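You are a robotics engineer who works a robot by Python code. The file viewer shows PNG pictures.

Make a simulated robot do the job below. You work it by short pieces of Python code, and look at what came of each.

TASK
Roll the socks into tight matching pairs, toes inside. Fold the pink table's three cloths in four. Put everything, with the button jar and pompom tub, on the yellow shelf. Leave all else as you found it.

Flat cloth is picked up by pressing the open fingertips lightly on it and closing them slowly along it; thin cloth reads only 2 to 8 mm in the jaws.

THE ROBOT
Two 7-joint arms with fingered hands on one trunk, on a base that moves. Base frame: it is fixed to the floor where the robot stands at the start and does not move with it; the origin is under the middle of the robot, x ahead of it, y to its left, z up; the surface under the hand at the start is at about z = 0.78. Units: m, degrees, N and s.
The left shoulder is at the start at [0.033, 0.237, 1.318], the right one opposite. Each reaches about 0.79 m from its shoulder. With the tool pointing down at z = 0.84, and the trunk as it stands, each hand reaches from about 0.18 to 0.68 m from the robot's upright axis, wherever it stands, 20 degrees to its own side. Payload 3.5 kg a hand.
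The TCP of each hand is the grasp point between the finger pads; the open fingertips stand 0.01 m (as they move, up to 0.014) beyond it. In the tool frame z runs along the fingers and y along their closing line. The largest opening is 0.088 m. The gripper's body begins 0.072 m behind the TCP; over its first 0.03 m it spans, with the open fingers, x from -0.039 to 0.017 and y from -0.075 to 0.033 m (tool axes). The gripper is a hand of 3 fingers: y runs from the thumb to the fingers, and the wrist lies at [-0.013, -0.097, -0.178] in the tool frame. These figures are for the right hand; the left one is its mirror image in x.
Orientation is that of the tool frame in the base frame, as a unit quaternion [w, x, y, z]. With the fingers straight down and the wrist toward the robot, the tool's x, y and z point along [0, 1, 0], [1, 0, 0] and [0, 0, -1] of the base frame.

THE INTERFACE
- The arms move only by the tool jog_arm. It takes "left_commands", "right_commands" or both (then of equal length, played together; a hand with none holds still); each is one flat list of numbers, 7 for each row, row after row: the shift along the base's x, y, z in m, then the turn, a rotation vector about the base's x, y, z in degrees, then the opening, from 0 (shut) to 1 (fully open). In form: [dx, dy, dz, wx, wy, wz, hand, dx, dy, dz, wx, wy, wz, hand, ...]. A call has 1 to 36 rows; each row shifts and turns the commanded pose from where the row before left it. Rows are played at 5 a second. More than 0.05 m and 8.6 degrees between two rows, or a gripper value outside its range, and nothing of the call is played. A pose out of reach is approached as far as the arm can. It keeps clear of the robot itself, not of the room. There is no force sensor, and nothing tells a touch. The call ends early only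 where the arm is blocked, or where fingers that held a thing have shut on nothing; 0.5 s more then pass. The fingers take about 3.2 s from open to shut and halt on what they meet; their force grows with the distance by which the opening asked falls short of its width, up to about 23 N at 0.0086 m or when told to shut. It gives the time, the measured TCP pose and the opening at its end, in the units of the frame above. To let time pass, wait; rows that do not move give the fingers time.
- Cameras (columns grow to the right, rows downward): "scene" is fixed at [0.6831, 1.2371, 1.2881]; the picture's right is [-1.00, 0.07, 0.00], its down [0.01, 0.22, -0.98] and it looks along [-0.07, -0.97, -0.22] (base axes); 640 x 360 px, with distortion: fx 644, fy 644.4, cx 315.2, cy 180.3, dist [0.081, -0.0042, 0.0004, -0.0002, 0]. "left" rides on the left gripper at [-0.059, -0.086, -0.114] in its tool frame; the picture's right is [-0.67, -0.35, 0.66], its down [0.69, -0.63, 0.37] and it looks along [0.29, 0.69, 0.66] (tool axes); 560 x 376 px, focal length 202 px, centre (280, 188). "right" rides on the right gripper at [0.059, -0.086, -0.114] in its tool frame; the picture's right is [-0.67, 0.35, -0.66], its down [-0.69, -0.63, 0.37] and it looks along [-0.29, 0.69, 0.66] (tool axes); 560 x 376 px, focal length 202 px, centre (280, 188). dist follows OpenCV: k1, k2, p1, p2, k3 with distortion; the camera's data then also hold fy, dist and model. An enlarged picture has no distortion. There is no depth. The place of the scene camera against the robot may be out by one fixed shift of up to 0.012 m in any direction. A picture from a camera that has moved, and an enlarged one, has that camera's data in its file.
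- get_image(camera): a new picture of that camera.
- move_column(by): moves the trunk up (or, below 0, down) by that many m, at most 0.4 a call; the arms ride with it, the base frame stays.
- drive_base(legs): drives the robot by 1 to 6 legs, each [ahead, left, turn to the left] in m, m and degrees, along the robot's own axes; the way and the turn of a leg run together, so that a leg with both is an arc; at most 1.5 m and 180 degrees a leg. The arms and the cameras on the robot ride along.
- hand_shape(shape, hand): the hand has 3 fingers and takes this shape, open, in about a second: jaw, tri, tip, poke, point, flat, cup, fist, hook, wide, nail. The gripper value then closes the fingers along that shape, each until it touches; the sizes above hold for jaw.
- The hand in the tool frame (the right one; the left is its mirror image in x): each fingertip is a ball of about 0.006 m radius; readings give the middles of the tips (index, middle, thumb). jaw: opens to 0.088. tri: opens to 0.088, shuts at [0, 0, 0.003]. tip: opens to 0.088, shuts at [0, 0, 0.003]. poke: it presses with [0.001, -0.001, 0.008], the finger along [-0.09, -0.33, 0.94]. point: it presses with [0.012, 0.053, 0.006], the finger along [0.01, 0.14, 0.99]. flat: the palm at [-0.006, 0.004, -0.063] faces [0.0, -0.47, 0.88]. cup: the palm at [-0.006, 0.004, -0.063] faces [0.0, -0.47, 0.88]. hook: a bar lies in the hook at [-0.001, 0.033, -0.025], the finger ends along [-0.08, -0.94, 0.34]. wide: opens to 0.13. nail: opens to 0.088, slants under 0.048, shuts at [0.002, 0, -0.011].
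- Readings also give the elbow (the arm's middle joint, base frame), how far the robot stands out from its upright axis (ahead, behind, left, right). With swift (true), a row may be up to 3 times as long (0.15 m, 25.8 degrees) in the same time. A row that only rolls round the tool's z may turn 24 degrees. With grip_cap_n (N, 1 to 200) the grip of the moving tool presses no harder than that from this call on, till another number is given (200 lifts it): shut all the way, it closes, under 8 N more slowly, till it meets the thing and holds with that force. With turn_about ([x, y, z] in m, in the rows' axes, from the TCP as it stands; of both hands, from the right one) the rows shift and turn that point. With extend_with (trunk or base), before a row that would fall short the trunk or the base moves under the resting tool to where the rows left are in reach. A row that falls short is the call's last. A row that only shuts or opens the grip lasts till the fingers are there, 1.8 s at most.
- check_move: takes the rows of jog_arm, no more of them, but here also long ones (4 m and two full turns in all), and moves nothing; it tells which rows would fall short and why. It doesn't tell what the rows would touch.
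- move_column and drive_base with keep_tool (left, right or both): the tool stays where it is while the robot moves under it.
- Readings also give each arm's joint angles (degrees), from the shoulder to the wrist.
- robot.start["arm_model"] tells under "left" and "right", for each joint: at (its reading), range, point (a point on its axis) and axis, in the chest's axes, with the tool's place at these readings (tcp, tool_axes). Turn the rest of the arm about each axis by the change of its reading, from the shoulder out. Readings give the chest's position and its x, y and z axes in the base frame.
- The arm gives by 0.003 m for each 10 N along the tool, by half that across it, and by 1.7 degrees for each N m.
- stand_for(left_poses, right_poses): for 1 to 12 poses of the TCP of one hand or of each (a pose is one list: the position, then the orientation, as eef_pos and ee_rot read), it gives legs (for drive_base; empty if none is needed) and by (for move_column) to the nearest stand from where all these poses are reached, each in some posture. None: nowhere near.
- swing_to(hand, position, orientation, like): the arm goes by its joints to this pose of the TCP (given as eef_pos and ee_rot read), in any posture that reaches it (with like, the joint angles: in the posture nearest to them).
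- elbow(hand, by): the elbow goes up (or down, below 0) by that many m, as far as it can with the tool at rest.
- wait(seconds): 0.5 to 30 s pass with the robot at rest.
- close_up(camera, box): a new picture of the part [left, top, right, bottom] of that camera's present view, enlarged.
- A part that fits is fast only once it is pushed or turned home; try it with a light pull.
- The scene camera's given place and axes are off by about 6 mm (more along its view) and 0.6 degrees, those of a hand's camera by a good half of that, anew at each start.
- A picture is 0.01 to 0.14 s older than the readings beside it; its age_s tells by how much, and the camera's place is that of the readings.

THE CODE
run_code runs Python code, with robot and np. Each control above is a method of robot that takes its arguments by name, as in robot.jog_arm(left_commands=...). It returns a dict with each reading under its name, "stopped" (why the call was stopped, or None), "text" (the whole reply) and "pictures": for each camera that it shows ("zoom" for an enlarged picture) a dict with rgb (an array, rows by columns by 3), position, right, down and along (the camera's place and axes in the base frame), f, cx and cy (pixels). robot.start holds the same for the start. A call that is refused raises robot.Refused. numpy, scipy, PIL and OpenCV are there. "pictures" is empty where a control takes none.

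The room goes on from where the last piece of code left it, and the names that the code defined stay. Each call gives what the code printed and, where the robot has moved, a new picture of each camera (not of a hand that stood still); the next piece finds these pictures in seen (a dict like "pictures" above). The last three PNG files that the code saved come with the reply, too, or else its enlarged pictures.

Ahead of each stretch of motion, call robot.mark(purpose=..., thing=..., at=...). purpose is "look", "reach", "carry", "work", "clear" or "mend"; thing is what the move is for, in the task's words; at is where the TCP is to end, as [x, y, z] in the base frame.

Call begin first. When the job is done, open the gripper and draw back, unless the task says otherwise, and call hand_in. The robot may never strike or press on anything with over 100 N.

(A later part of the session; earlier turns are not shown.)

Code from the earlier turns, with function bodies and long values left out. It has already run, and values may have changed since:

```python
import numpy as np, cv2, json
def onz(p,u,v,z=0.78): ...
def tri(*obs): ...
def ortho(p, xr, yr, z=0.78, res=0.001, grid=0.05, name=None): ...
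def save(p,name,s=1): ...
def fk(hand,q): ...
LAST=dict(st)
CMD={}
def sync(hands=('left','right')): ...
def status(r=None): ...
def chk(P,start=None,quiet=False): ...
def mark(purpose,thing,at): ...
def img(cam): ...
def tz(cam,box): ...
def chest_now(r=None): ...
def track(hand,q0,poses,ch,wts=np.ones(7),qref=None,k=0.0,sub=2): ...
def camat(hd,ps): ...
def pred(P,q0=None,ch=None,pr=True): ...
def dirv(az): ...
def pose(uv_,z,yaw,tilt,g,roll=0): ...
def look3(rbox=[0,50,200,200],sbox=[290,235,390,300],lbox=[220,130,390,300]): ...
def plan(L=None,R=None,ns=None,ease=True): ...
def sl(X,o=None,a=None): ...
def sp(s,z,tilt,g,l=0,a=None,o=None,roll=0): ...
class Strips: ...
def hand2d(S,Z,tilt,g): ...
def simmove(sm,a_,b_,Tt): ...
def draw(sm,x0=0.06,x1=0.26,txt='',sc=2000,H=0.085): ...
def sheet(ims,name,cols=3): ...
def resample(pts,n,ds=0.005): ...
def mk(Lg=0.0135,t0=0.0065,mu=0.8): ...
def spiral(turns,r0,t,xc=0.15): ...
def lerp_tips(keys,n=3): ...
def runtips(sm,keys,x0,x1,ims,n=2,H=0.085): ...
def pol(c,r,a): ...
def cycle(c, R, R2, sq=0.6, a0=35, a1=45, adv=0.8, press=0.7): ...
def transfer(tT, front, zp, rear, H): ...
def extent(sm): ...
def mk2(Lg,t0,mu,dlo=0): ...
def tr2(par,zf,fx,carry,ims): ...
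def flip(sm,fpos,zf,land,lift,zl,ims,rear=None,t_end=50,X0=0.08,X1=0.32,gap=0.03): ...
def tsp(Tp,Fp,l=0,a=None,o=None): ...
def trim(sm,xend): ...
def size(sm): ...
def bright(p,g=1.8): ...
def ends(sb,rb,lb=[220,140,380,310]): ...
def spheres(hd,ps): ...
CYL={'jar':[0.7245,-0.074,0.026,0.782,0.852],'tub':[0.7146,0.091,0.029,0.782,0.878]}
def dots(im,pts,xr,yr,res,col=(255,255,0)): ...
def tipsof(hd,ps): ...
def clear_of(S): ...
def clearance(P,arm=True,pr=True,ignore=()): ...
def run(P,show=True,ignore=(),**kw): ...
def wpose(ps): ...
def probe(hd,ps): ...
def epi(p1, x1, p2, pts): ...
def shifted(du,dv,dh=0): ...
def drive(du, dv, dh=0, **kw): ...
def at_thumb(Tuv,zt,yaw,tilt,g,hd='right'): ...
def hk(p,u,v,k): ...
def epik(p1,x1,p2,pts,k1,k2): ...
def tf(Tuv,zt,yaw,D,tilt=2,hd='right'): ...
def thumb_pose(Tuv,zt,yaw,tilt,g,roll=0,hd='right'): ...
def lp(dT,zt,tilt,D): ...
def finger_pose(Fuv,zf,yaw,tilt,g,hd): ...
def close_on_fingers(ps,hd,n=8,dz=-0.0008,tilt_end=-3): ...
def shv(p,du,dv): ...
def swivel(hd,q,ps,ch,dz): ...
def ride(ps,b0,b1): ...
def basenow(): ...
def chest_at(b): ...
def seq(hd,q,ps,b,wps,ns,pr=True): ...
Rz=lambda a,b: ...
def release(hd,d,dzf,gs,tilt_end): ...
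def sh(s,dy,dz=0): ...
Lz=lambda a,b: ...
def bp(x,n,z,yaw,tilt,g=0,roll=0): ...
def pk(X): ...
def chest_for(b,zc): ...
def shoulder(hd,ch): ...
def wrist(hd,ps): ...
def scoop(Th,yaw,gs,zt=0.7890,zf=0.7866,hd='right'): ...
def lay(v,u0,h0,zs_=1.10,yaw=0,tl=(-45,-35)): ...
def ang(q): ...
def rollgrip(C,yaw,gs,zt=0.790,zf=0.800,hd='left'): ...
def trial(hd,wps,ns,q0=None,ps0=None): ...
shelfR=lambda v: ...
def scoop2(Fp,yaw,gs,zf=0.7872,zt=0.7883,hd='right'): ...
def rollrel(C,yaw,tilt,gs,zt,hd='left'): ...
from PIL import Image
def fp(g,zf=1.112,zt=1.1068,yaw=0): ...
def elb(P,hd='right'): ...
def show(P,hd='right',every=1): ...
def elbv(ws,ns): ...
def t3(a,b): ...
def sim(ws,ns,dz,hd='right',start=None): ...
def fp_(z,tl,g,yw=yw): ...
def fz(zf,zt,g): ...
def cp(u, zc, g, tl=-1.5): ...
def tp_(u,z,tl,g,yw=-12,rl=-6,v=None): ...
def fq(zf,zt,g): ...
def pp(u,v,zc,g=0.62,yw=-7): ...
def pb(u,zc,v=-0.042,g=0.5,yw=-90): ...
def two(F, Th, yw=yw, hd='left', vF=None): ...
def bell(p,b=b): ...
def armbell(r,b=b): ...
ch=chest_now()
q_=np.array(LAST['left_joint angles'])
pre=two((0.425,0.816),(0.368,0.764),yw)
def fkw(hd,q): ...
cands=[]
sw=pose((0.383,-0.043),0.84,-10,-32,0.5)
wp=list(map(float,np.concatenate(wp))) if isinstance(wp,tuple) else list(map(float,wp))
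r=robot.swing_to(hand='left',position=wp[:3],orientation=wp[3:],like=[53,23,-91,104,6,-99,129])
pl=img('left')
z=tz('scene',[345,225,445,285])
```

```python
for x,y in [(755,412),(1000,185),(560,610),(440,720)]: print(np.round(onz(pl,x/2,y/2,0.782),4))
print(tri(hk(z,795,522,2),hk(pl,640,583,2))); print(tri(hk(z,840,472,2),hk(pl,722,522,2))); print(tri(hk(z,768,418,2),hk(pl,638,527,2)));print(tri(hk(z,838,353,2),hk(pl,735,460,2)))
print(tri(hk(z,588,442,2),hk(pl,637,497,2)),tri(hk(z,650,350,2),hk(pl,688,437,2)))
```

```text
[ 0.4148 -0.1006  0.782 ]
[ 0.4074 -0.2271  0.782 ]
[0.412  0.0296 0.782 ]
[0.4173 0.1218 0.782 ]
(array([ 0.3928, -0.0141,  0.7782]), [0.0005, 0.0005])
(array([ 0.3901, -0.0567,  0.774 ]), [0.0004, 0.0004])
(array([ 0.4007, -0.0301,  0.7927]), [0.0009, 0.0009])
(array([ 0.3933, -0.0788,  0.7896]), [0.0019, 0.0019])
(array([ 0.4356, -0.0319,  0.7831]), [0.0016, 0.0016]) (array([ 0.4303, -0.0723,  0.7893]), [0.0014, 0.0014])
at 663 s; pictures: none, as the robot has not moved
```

```python
V=-0.048; yw=-9
ws=[two((0.415,0.825),(0.370,0.785),yw),two((0.424,0.812),(0.376,0.760),yw),two((0.438,0.803),(0.399,0.757),yw),two((0.438,0.7872),(0.402,0.757),yw),two((0.424,0.7872),(0.402,0.764),yw)]
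for w in ws: print(np.round(w,3),np.round(tipsof('left',w),4).tolist())
ns=[2,2,2,2,3]
P=plan(L=ws,ns=ns); r=pred(P); print(armbell(r['left'])); clearance(P,ignore=('black',))
```

```text
[  0.391  -0.046   0.807  -9.    -42.337   0.      0.543] [[0.4136, -0.0569, 0.825], [0.4164, -0.0391, 0.825], [0.3704, -0.043, 0.7855]]
[  0.398  -0.046   0.788  -9.    -47.834   0.      0.664] [[0.4226, -0.0569, 0.812], [0.4254, -0.0391, 0.812], [0.3763, -0.0425, 0.7605]]
[  0.417  -0.047   0.782  -9.    -50.315   0.      0.544] [[0.4366, -0.0569, 0.803], [0.4394, -0.0391, 0.803], [0.3992, -0.0439, 0.7576]]
[  0.418  -0.047   0.774  -9.    -40.914   0.      0.391] [[0.4366, -0.0569, 0.7872], [0.4394, -0.0391, 0.7872], [0.4024, -0.0444, 0.7576]]
[  0.411  -0.048   0.778  -9.    -47.726   0.      0.218] [[0.4226, -0.0569, 0.7872], [0.4254, -0.0391, 0.7872], [0.4022, -0.0466, 0.7648]]
left end q [ 44.  15. -94.  78. -22. -92. 144.] max err 0.0 elbow end [0.19 0.24 0.97] elbow v min 0.238 z min 0.972 wrist end [ 0.22 -0.    0.83]
0.015624251342032366
left clear {'black': (-0.012, 6), 'table(body)': (0.035, 7)} elbow end [0.19 0.24 0.97] q [ 44.  15. -94.  78. -22. -92. 144.] ikerr 0.0
at 663 s; pictures: none, as the robot has not moved
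```

```python
run(P,ignore=('black',))
zl=tz('left',[180,130,420,350]); save(bright(zl,0.5),'zl.png',2)
z=tz('scene',[355,232,440,285]); save(bright(z,0.5),'z.png',2)
```

```text
t 666.1 base [-0.048  -0.0244] 0.4 chest [-0.0491 -0.0259  1.207 ] trunk [-0.283, 0.172]
  left [ 0.4107 -0.0482  0.7795] [ -8.9 -47.8   0.1] err mm [-0.4 -0.2  1.8] gap 0.0159 elbow [0.189 0.242 0.974] q [44.0, 15.0, -93.6, 79.2, -21.5, -93.4, 143.4]
  right [ 0.5926 -0.3938  1.1799] [-5.7 -6.   0.1] err mm [-0.5 -0.3  0. ] gap 0.0359 elbow [ 0.273 -0.392  1.144] q [66.3, 38.3, 7.2, 74.6, 66.3, -120.9, 47.3]
at 666 s; pictures: scene, left, zl.png, z.png
```

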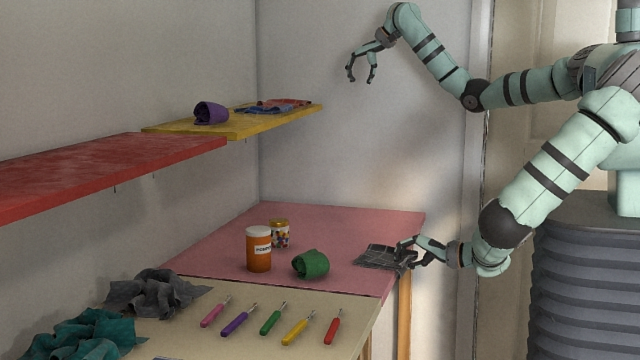

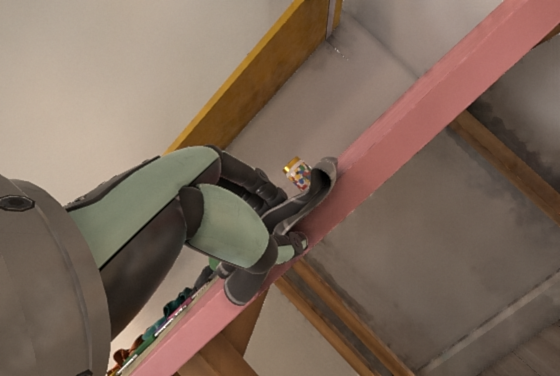

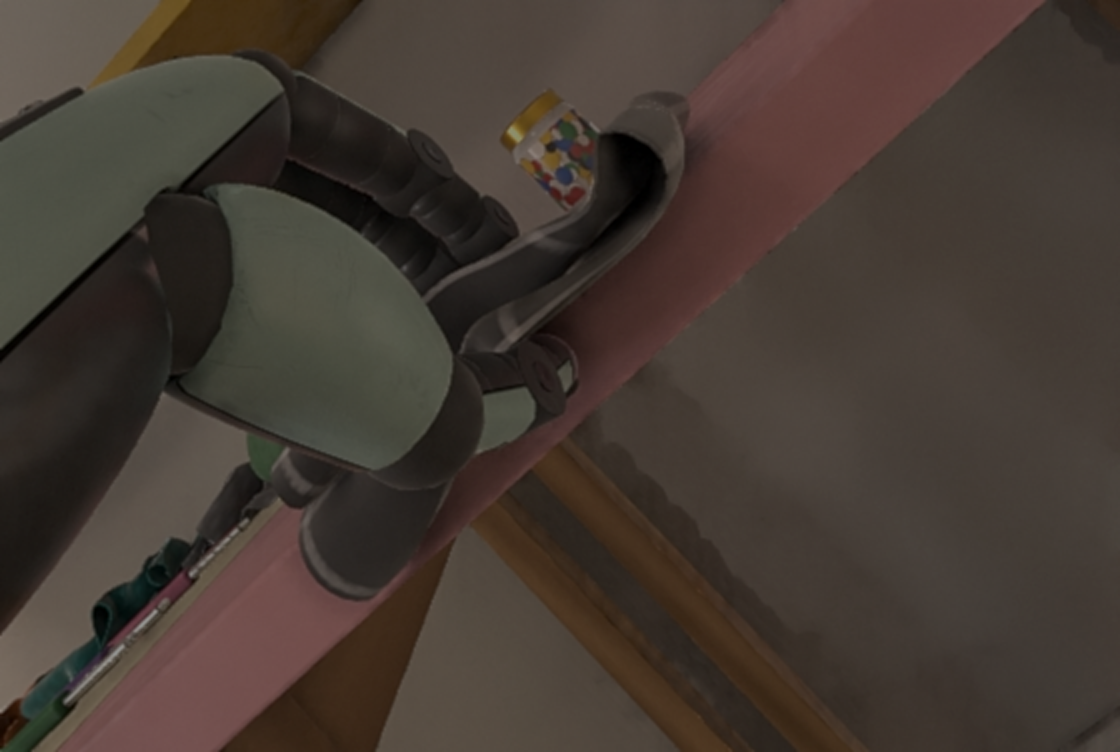

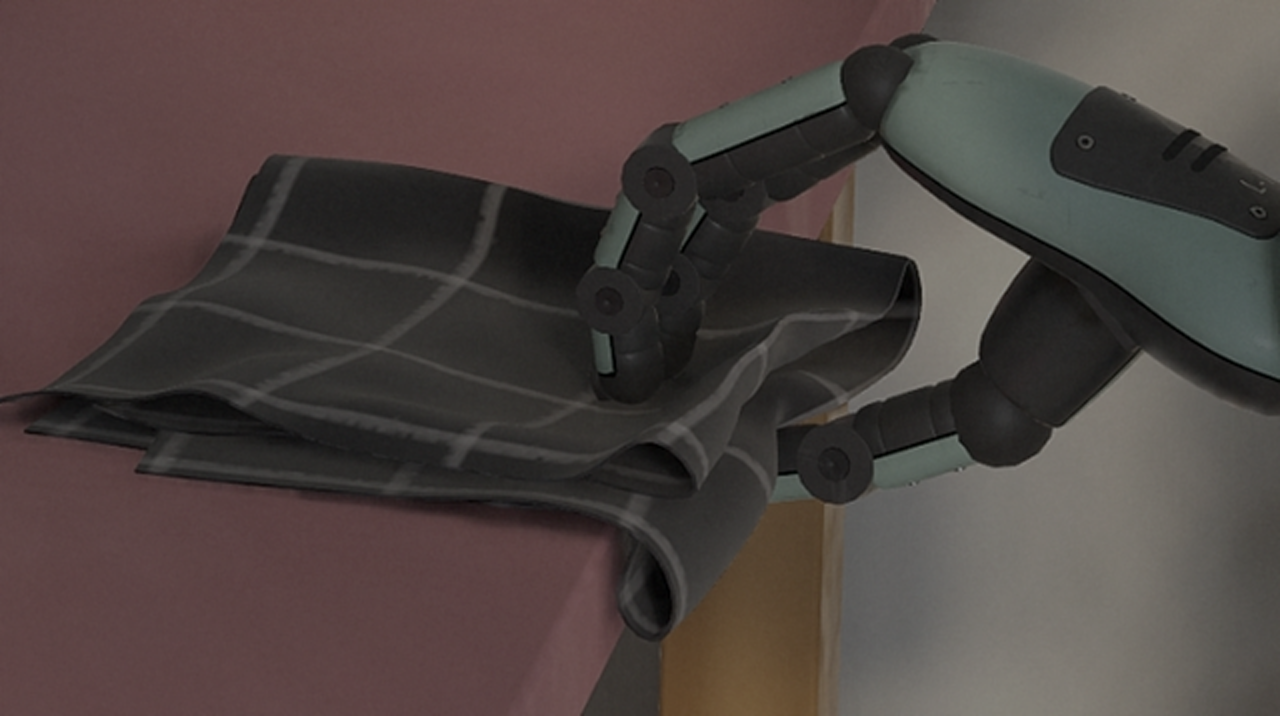

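```python
ws=[two((0.419,0.7868),(0.4035,0.768),yw),two((0.416,0.788),(0.4045,0.7745),yw),two((0.414,0.792),(0.4055,0.782),yw)]
ws[-1][6]=0; ws.append(ws[-1].copy())
for w in ws: print(np.round(w,3),np.round(tipsof('left',w),4).tolist())
ns=[2,1,1,1]
P=plan(L=ws,ns=ns); r=pred(P); print(armbell(r['left'])); clearance(P,ignore=('black',))
run(P,ignore=('black',),grip_cap_n=8)
zl=tz('left',[180,130,420,350]); save(bright(zl,0.5),'zl.png',2)
z=tz('scene',[355,232,440,285]); save(bright(z,0.5),'z.png',2)
```

```text
[  0.409  -0.048   0.779  -9.    -51.945   0.      0.131] [[0.4176, -0.0569, 0.7868], [0.4204, -0.0391, 0.7868], [0.4036, -0.0476, 0.7689]]
[  0.408  -0.049   0.783  -9.    -51.582   0.      0.054] [[0.4146, -0.0569, 0.788], [0.4174, -0.0391, 0.788], [0.4046, -0.0482, 0.7755]]
[  0.408  -0.049   0.789  -9.    -52.306   0.      0.   ] [[0.4126, -0.0569, 0.792], [0.4154, -0.0391, 0.792], [0.4056, -0.0487, 0.7831]]
[  0.408  -0.049   0.789  -9.    -52.306   0.      0.   ] [[0.4126, -0.0569, 0.792], [0.4154, -0.0391, 0.792], [0.4056, -0.0487, 0.7831]]
left end q [ 43.  14. -94.  78. -25. -96. 146.] max err 0.0 elbow end [0.19 0.24 0.97] elbow v min 0.235 z min 0.969 wrist end [ 0.21 -0.01  0.82]
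0.01584014412752814
left clear {'black': (-0.014, 4), 'table(body)': (0.042, 0)} elbow end [0.19 0.24 0.97] q [ 43.  14. -94.  78. -25. -96. 146.] ikerr 0.0
t 667.8 base [-0.048  -0.0244] 0.4 chest [-0.0485 -0.0258  1.2069] trunk [-0.283, 0.172]
  left [ 0.4077 -0.0485  0.7883] [ -8.7 -52.5  -0. ] err mm [ 0.1  0.6 -0.7] gap 0.0081 elbow [0.182 0.24  0.969] q [42.5, 14.5, -93.6, 78.3, -26.1, -96.1, 145.9]
  right [ 0.5929 -0.3937  1.18  ] [-5.7 -6.   0.1] err mm [-0.2 -0.2  0.1] gap 0.0359 elbow [ 0.273 -0.392  1.144] q [66.3, 38.3, 7.3, 74.7, 66.3, -121.0, 47.4]
at 668 s; pictures: scene, left, zl.png, z.png
```

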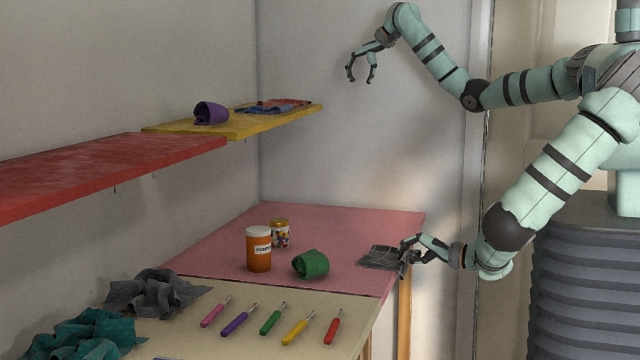

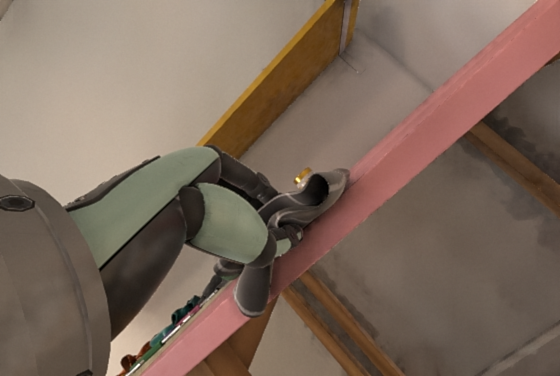

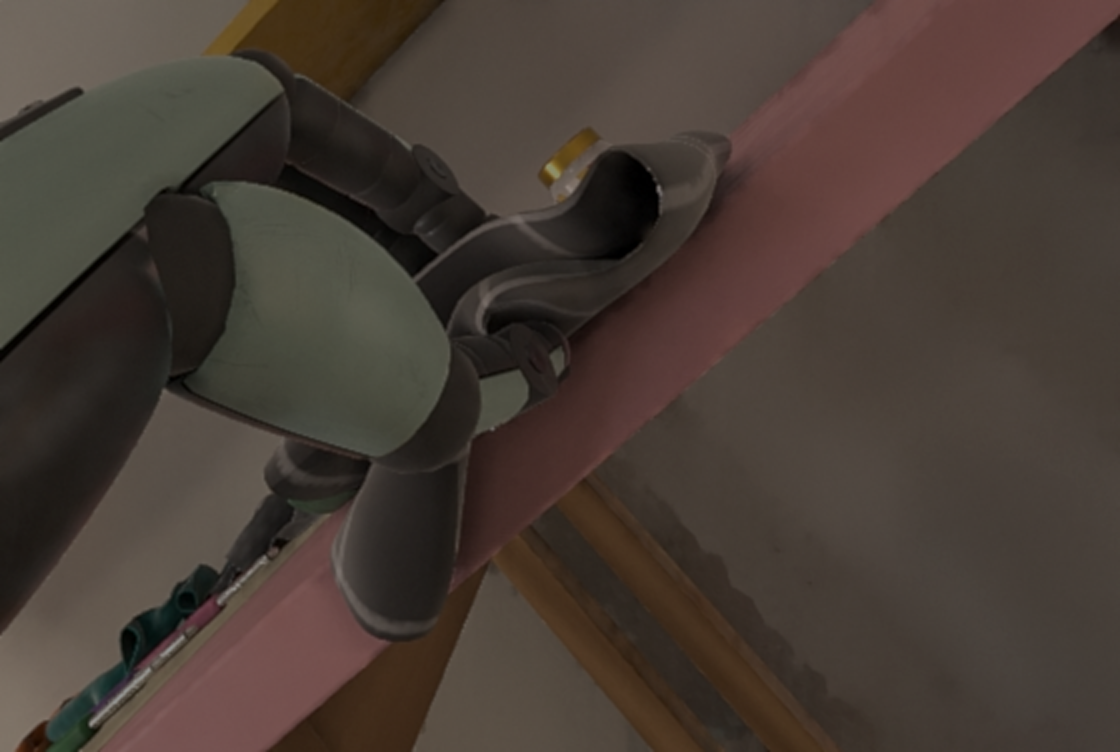

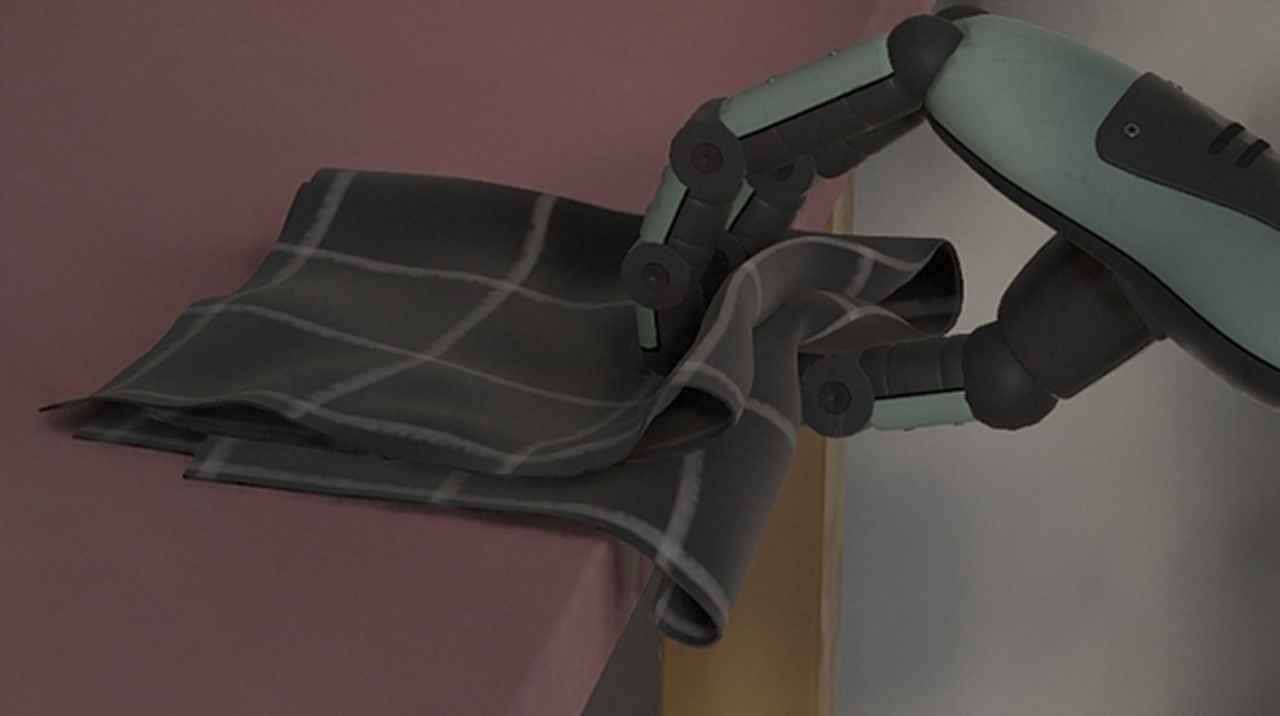

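```python
ws=[pose((0.415,-0.049),0.815,-9,-30,0),pose((0.435,-0.051),0.86,-10,-8,0),pose((0.455,-0.055),0.93,-12,2,0)]
ns=[3,4,4]
mark('carry','black cloth',pose((0.80,-0.09),1.118,-8,-40,0))
P=plan(L=ws,ns=ns); r=pred(P); print(armbell(r['left'])); clearance(P,ignore=('black',))
run(P,ignore=('black',))
zl=tz('left',[180,130,460,376]); save(bright(zl,0.5),'zl.png',2)
z=tz('scene',[335,190,425,262]); save(bright(z,0.5),'z.png',2)
```

```text
left end q [ 68.  23. -65.  93.  64. -96.  97.] max err 0.0 elbow end [0.28 0.25 1.1 ] elbow v min 0.245 z min 0.975 wrist end [ 0.37 -0.02  1.11]
0.02105517692698604
left clear {'black': (-0.013, 1)} elbow end [0.28 0.25 1.1 ] q [ 68.  23. -65.  93.  64. -96.  97.] ikerr 0.0
t 670.7 base [-0.048  -0.0244] 0.4 chest [-0.0479 -0.0259  1.2077] trunk [-0.283, 0.172]
  left [ 0.4554 -0.0553  0.9297] [-11.8   2.1  -0. ] err mm [ 0.4 -0.3 -0.3] gap 0.0073 elbow [0.283 0.252 1.102] q [68.7, 23.8, -65.2, 94.0, 64.6, -96.7, 97.5]
  right [ 0.5932 -0.3938  1.1798] [-5.7 -6.   0.1] err mm [ 0.  -0.3 -0.1] gap 0.0359 elbow [ 0.272 -0.392  1.144] q [66.1, 38.3, 7.3, 74.9, 66.4, -121.0, 47.5]
at 671 s; pictures: scene, left, zl.png, z.png
```

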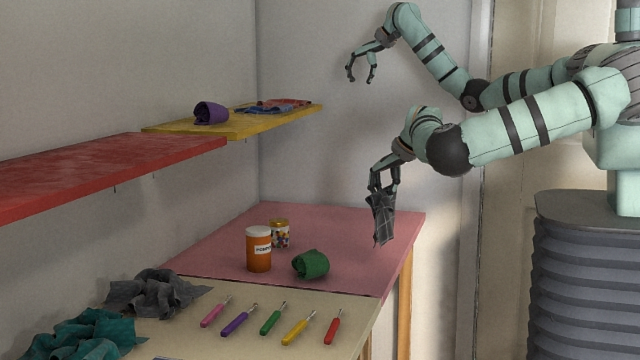

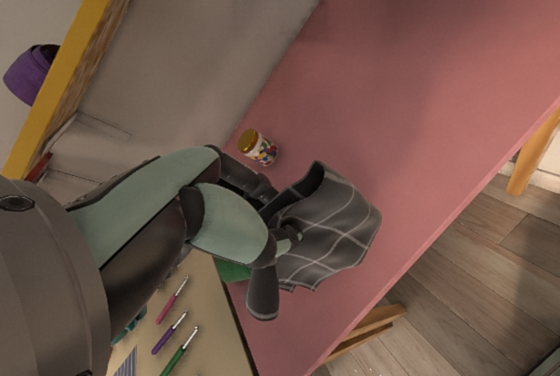

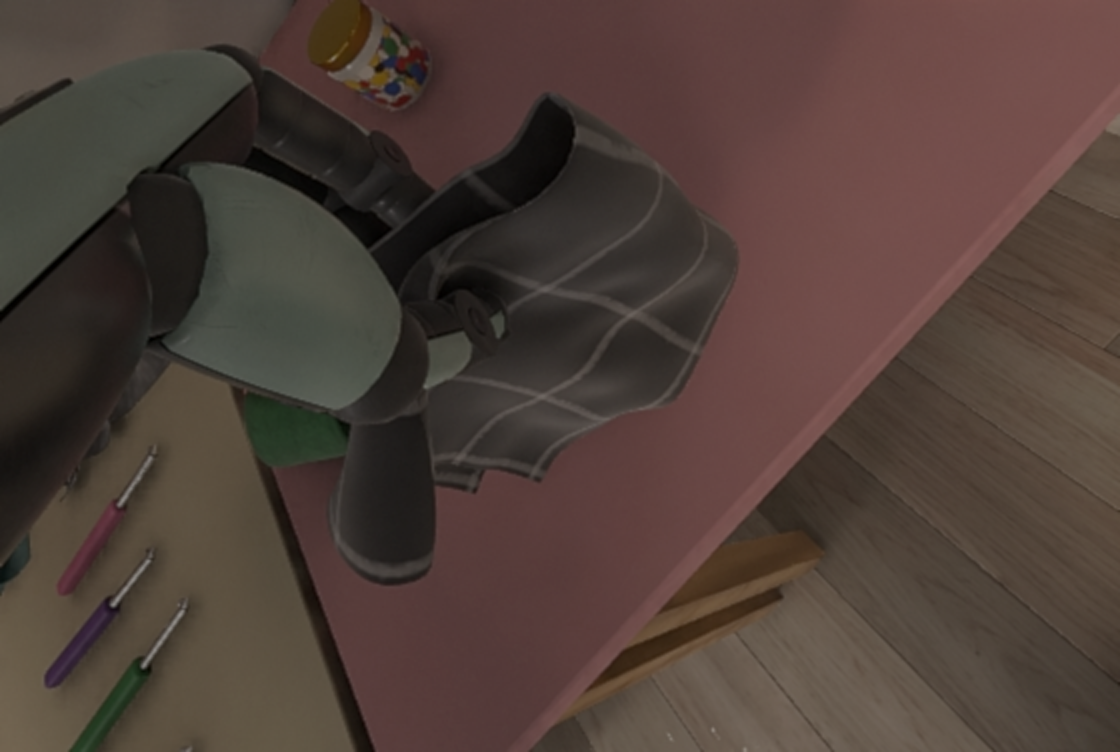

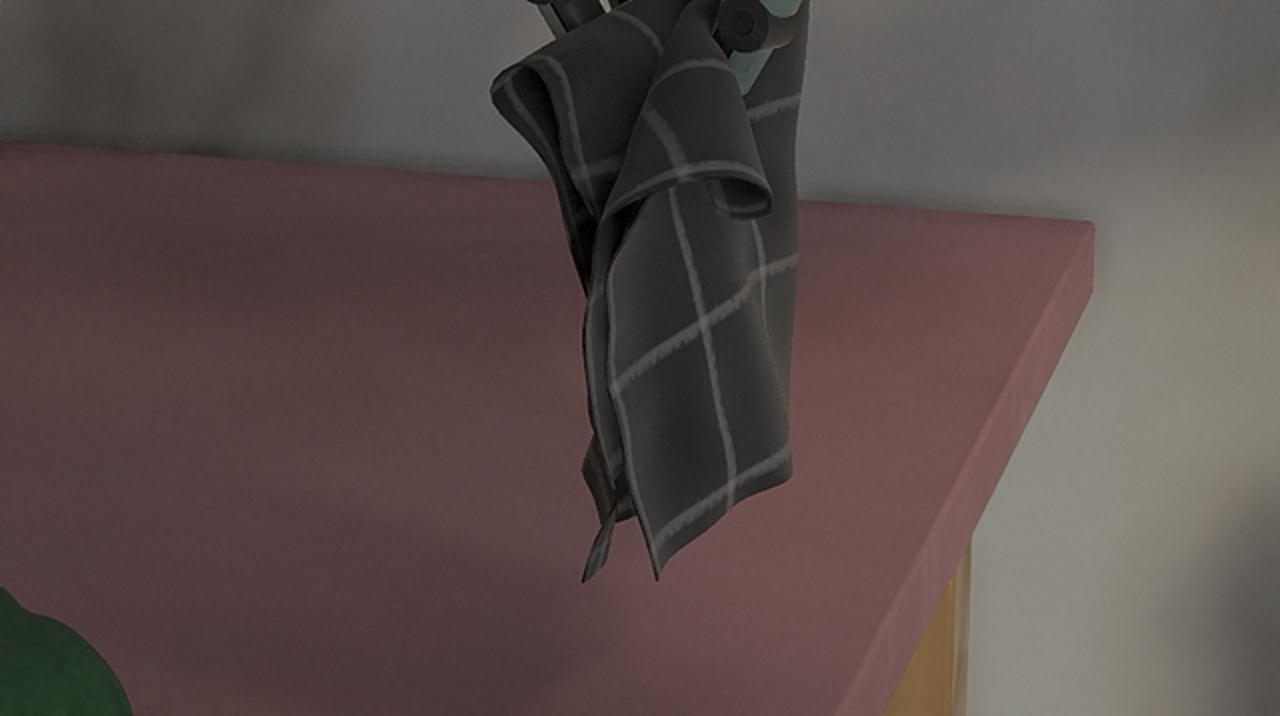

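```python
del CYL['black']
ws=[pose((0.465,-0.065),1.08,-12,-2,0),pose((0.475,-0.072),1.225,-12,-6,0)]
ns=[5,5]
P=plan(L=ws,ns=ns); r=pred(P); clearance(P); run(P,show=False)
drive(0.209,0.0,-0.3); status()
pr=img('right')
o=ortho(pr,(0.72,0.96),(-0.34,0.10),z=1.105,res=0.0005,grid=0.02)
Image.fromarray(np.clip(255*(o/255.)**0.7,0,255).astype(np.uint8)).save('o.png')
z=tz('scene',[250,50,350,140]); save(bright(z,0.6),'z.png',2)
```

```text
left end q [  99.   27.  -50.   88.   95. -118.  100.] max err 0.0 elbow end [0.31 0.22 1.27] elbow v min 0.219 z min 1.11 wrist end [ 0.37 -0.04  1.39]
left clear {} elbow end [0.31 0.22 1.27] q [  99.   27.  -50.   88.   95. -118.  100.] ikerr 0.0
t 677.0 base [ 0.1632 -0.0294] 0.0 chest [ 0.1648 -0.0259  1.208 ] trunk [-0.284, 0.171]
  left [ 0.6884 -0.0756  1.2235] [-12.3  -5.9   0.2] err mm [0. 0. 0.] gap 0.0073 elbow [0.516 0.221 1.281] q [100.2, 27.9, -51.6, 88.3, 96.4, -116.4, 100.6]
  right [ 0.8037 -0.3975  1.1786] [-6.  -5.8  0. ] err mm [0. 0. 0.] gap 0.0359 elbow [ 0.48  -0.394  1.145] q [66.1, 38.2, 7.3, 74.8, 66.3, -120.9, 47.4]
at 677 s; pictures: scene, right, left, o.png, z.png
```

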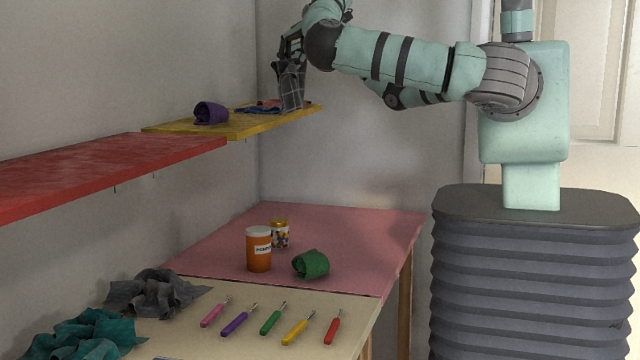

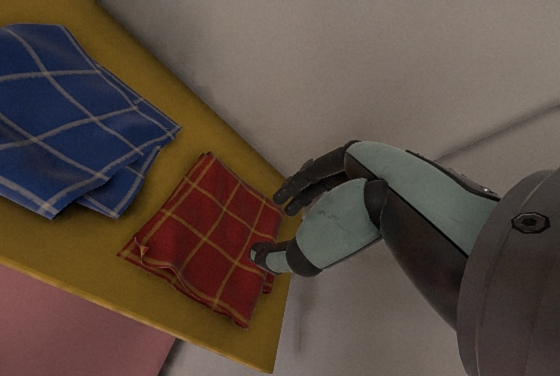

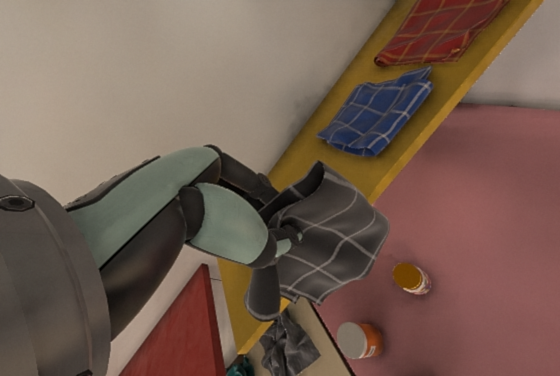

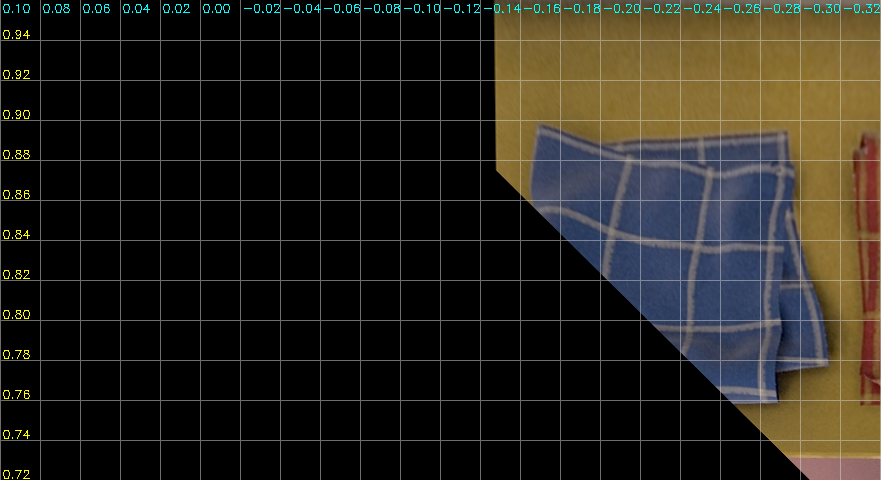

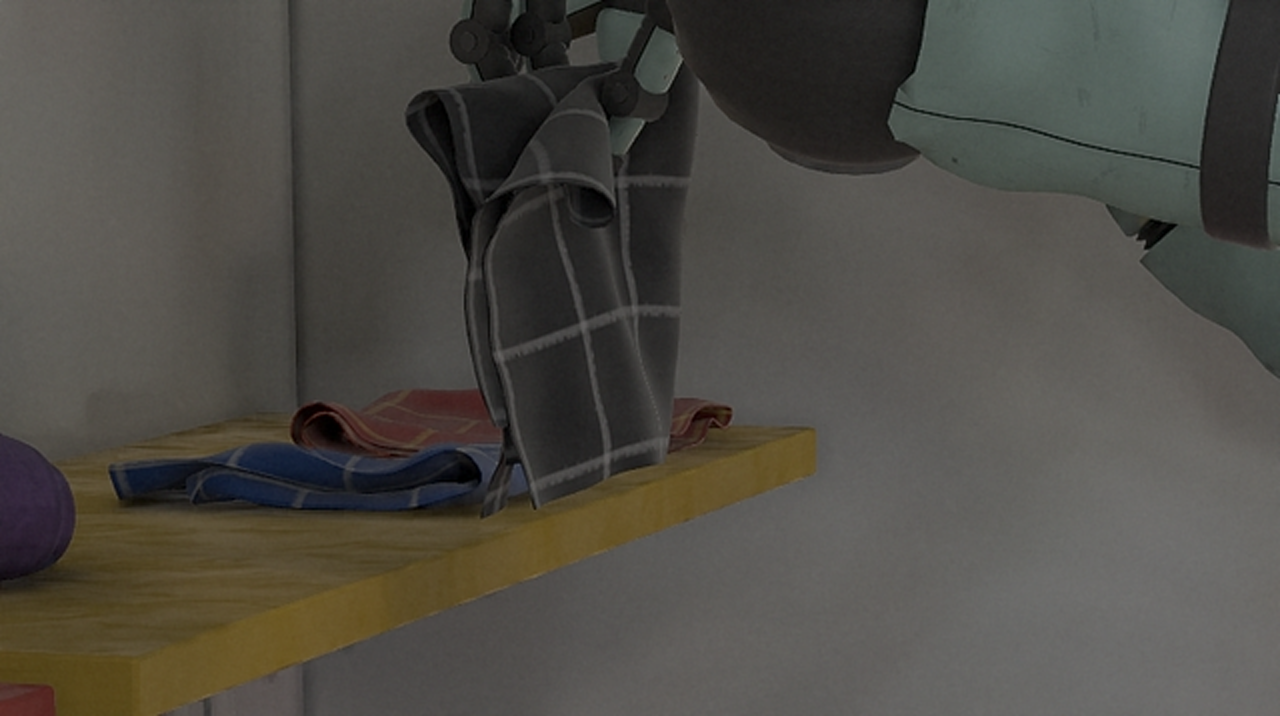

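```python
zl=tz('left',[220,140,420,340]); save(bright(zl,0.55),'zl.png',2)
pl=img('left')
o=ortho(pl,(0.72,0.96),(-0.34,0.10),z=1.105,res=0.0005,grid=0.02)
Image.fromarray(np.clip(255*(o/255.)**0.7,0,255).astype(np.uint8)).save('o.png')
```

```text
at 678 s; pictures: zl.png, o.png
```

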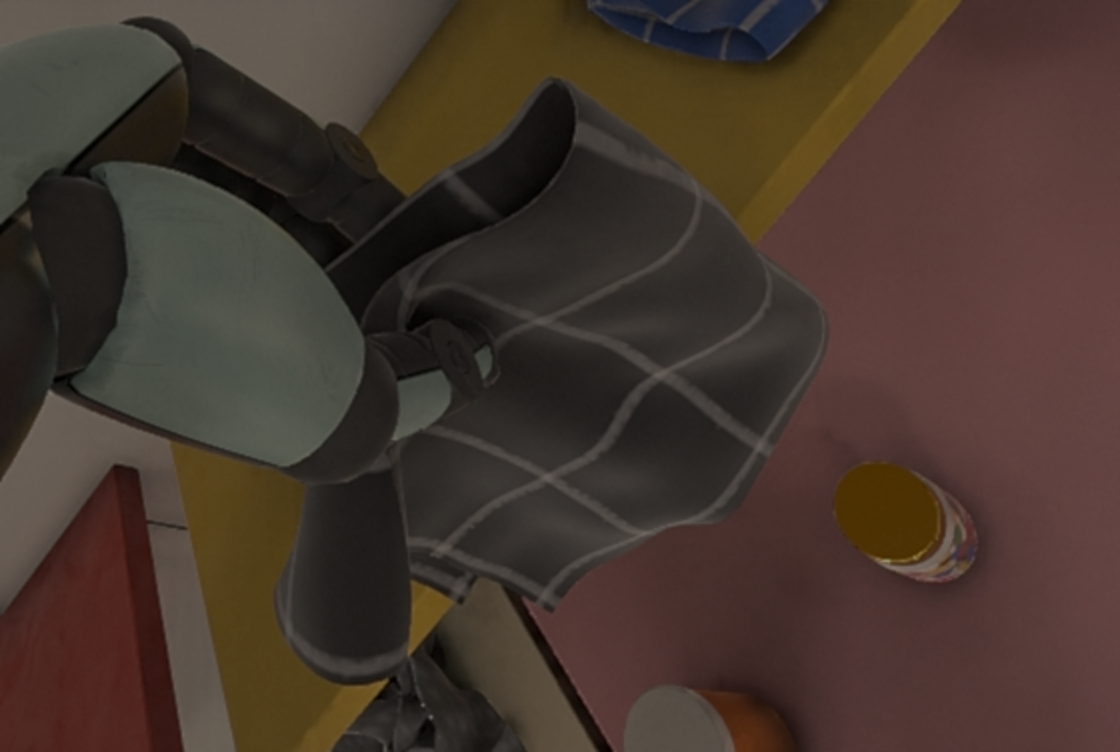

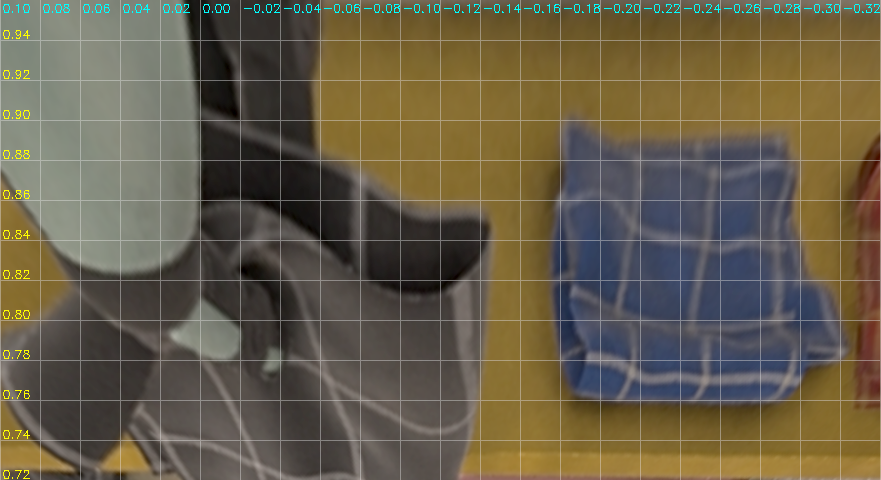

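```python
status()
print(CYL)
p=img('left'); save(bright(p,1.6),'l.png',2)
p=img('right'); save(bright(p,1.6),'r.png',2)
p=tz('scene',[165,50,325,140]); save(bright(p,1.5),'s.png',1)
```

```text
t 677.0 base [ 0.1632 -0.0294] 0.0 chest [ 0.1648 -0.0259  1.208 ] trunk [-0.284, 0.171]
  left [ 0.6884 -0.0756  1.2235] [-12.3  -5.9   0.2] err mm [0. 0. 0.] gap 0.0073 elbow [0.516 0.221 1.281] q [100.2, 27.9, -51.6, 88.3, 96.4, -116.4, 100.6]
  right [ 0.8037 -0.3975  1.1786] [-6.  -5.8  0. ] err mm [0. 0. 0.] gap 0.0359 elbow [ 0.48  -0.394  1.145] q [66.1, 38.2, 7.3, 74.8, 66.3, -120.9, 47.4]
{'jar': [0.7245, -0.074, 0.026, 0.782, 0.852], 'tub': [0.7146, 0.091, 0.029, 0.782, 0.878], 'green': [0.6, 0.08, 0.045, 0.782, 0.83], 'blue': [0.828, -0.245, 0.08, 1.1, 1.122], 'purple': [0.868, 0.024, 0.042, 1.1, 1.156], 'red': [0.822, -0.395, 0.085, 1.1, 1.125]}
at 678 s; pictures: l.png, r.png, s.png
```

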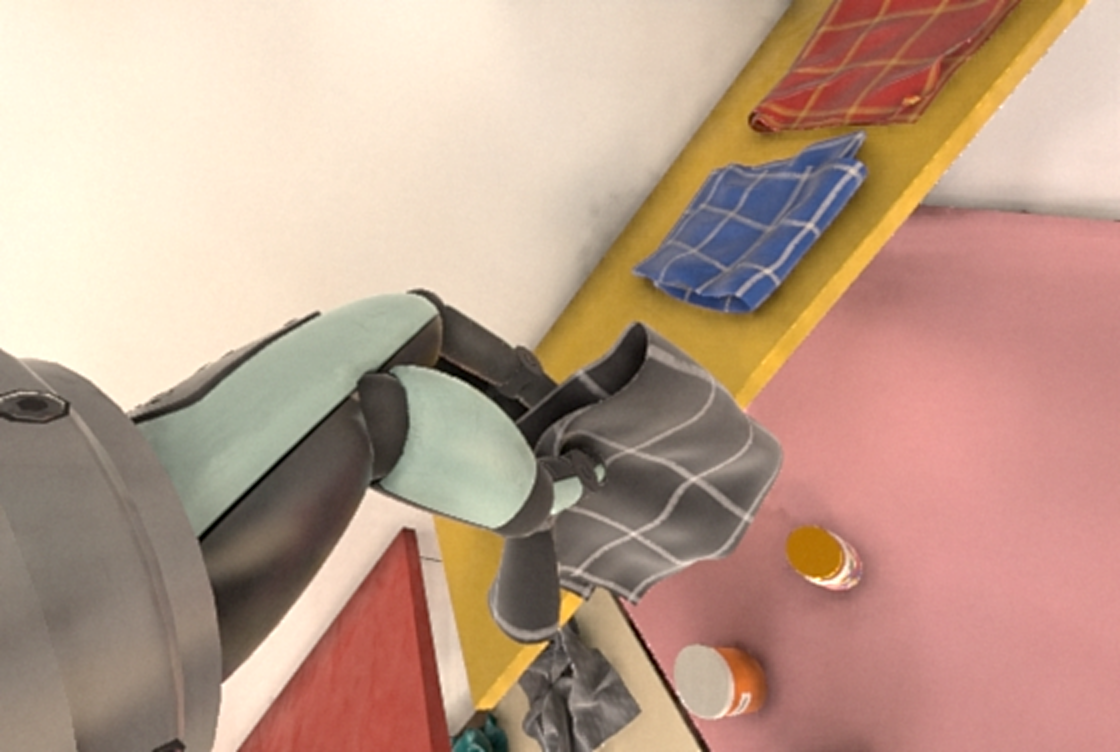

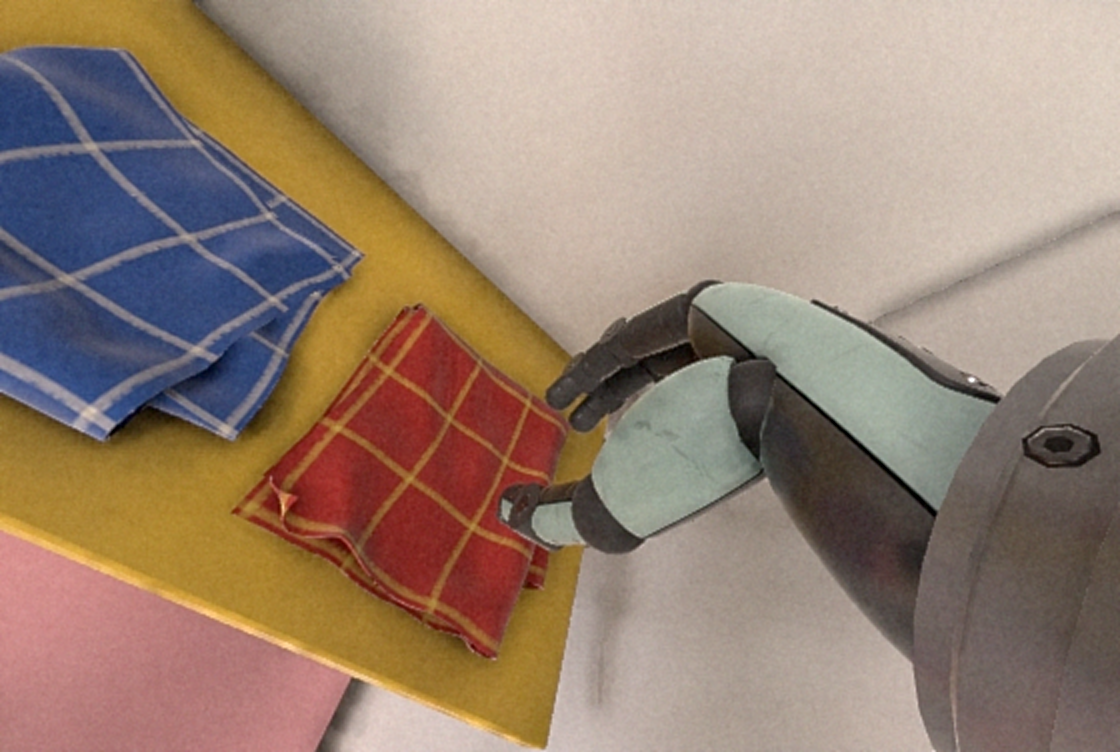

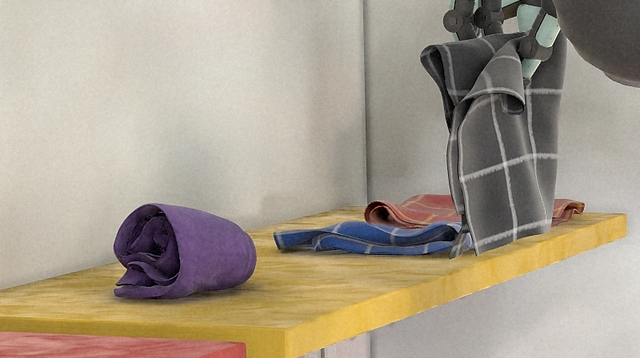

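```python
p=tz('scene',[262,48,318,120]); save(bright(p,1.6),'s.png',2)
p=tz('left',[230,140,410,335]); save(bright(p,1.8),'l.png',1.5)
print(p['rgb'].shape)
```

```text
(376, 560, 3)
at 678 s; pictures: s.png, l.png
```

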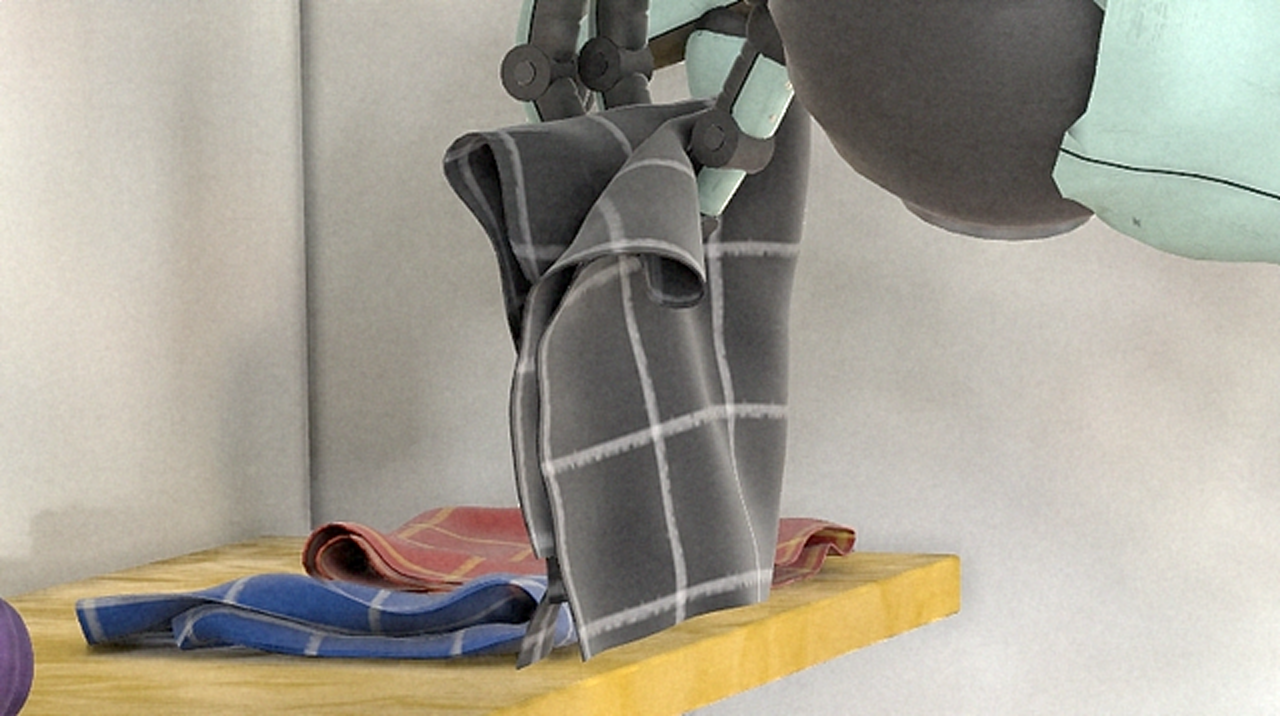

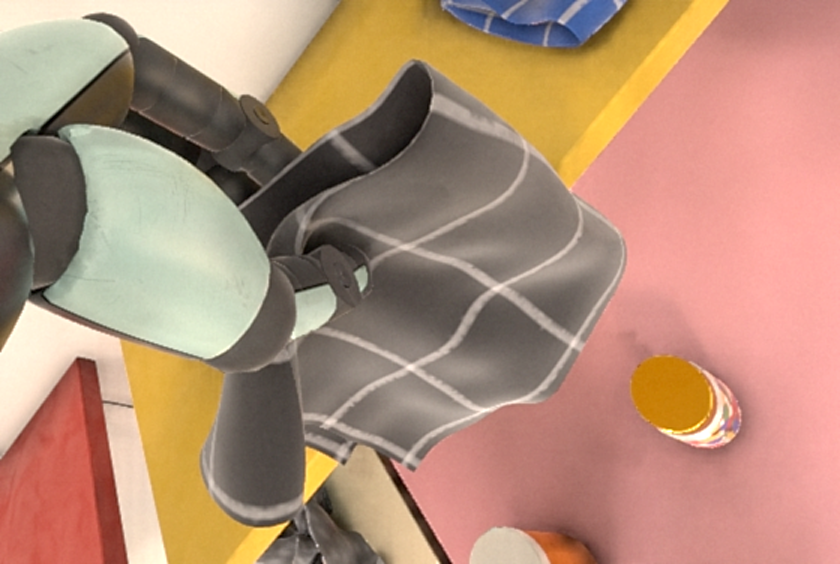

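```python
ps_=tz('scene',[262,48,318,120]); pl_=tz('left',[230,140,410,335])
for n,(a,b) in dict(nearBL=((585,658),(413,468)),farBL=((522,666),(345,462)),flap=((690,305),(265,525))).items():
    print(n,tri(hk(ps_,*a,2),hk(pl_,*b,1.5)))
ws=[pose((0.72,-0.082),1.246,-12,-10,0),pose((0.80,-0.093),1.246,-12,-18,0),pose((0.852,-0.102),1.232,-12,-22,0)]
P=plan(L=ws,ns=[3,3,4]); clearance(P); chk(P)
```

```text
nearBL (array([ 0.6873, -0.0134,  1.1238]), [0.0006, 0.0006])
farBL (array([0.7009, 0.0051, 1.127 ]), [0.0064, 0.0064])
flap (array([ 0.6622, -0.0115,  1.206 ]), [0.0026, 0.0026])
left clear {} elbow end [0.52 0.14 1.27] q [103.  13. -51.  46.  62. -75.  65.] ikerr 0.0
left 10 rows, max step 0.0315 3.1
every row is in reach
at 678 s; pictures: scene, 1546_zoom.png, 1547_zoom.png
```

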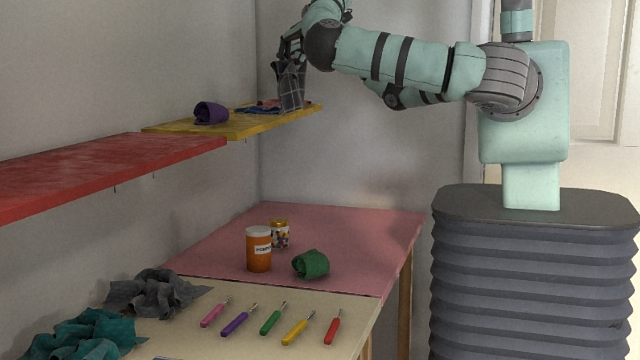

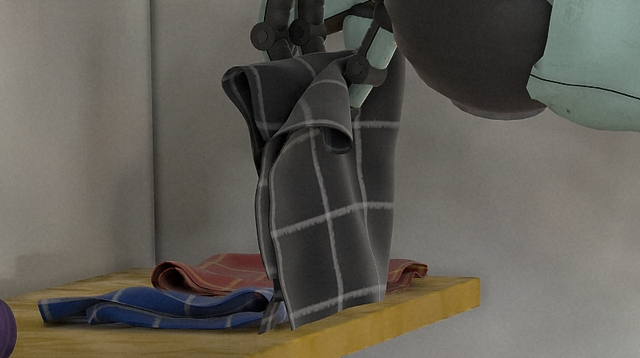

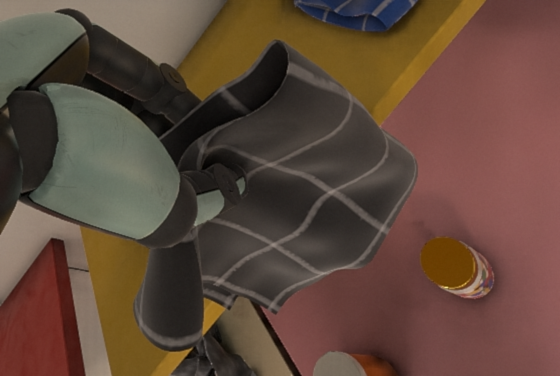

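```python
ws=[pose((0.73,-0.083),1.240,-12,-10,0),pose((0.80,-0.092),1.238,-12,-17,0),pose((0.850,-0.099),1.218,-12,-22,0)]
P=plan(L=ws,ns=[3,3,4])
mark('carry','black cloth',pose((0.735,-0.078),1.118,-12,-40,0))
run(P,grip_cap_n=8)
ps_=tz('scene',[205,45,305,130]); save(bright(ps_,1.6),'s.png',2)
pl_=img('left'); save(bright(pl_,1.7),'l.png',2)
pr_=img('right'); save(bright(pr_,1.7),'r.png',2)
```

```text
t 680.9 base [ 0.1632 -0.0294] 0.0 chest [ 0.163  -0.0261  1.2081] trunk [-0.284, 0.171]
  left [ 0.8471 -0.0988  1.2192] [-12.4 -22.1   0.1] err mm [-2.9  0.2  1.2] gap 0.0073 elbow [0.515 0.158 1.262] q [100.2, 15.3, -51.9, 51.8, 61.4, -76.8, 67.5]
  right [ 0.8014 -0.3977  1.1798] [-6.  -6.   0.1] err mm [-2.3 -0.1  1.2] gap 0.0359 elbow [ 0.48  -0.394  1.145] q [66.1, 38.2, 7.3, 75.0, 66.4, -121.0, 47.5]
at 681 s; pictures: scene, left, s.png, l.png, r.png
```

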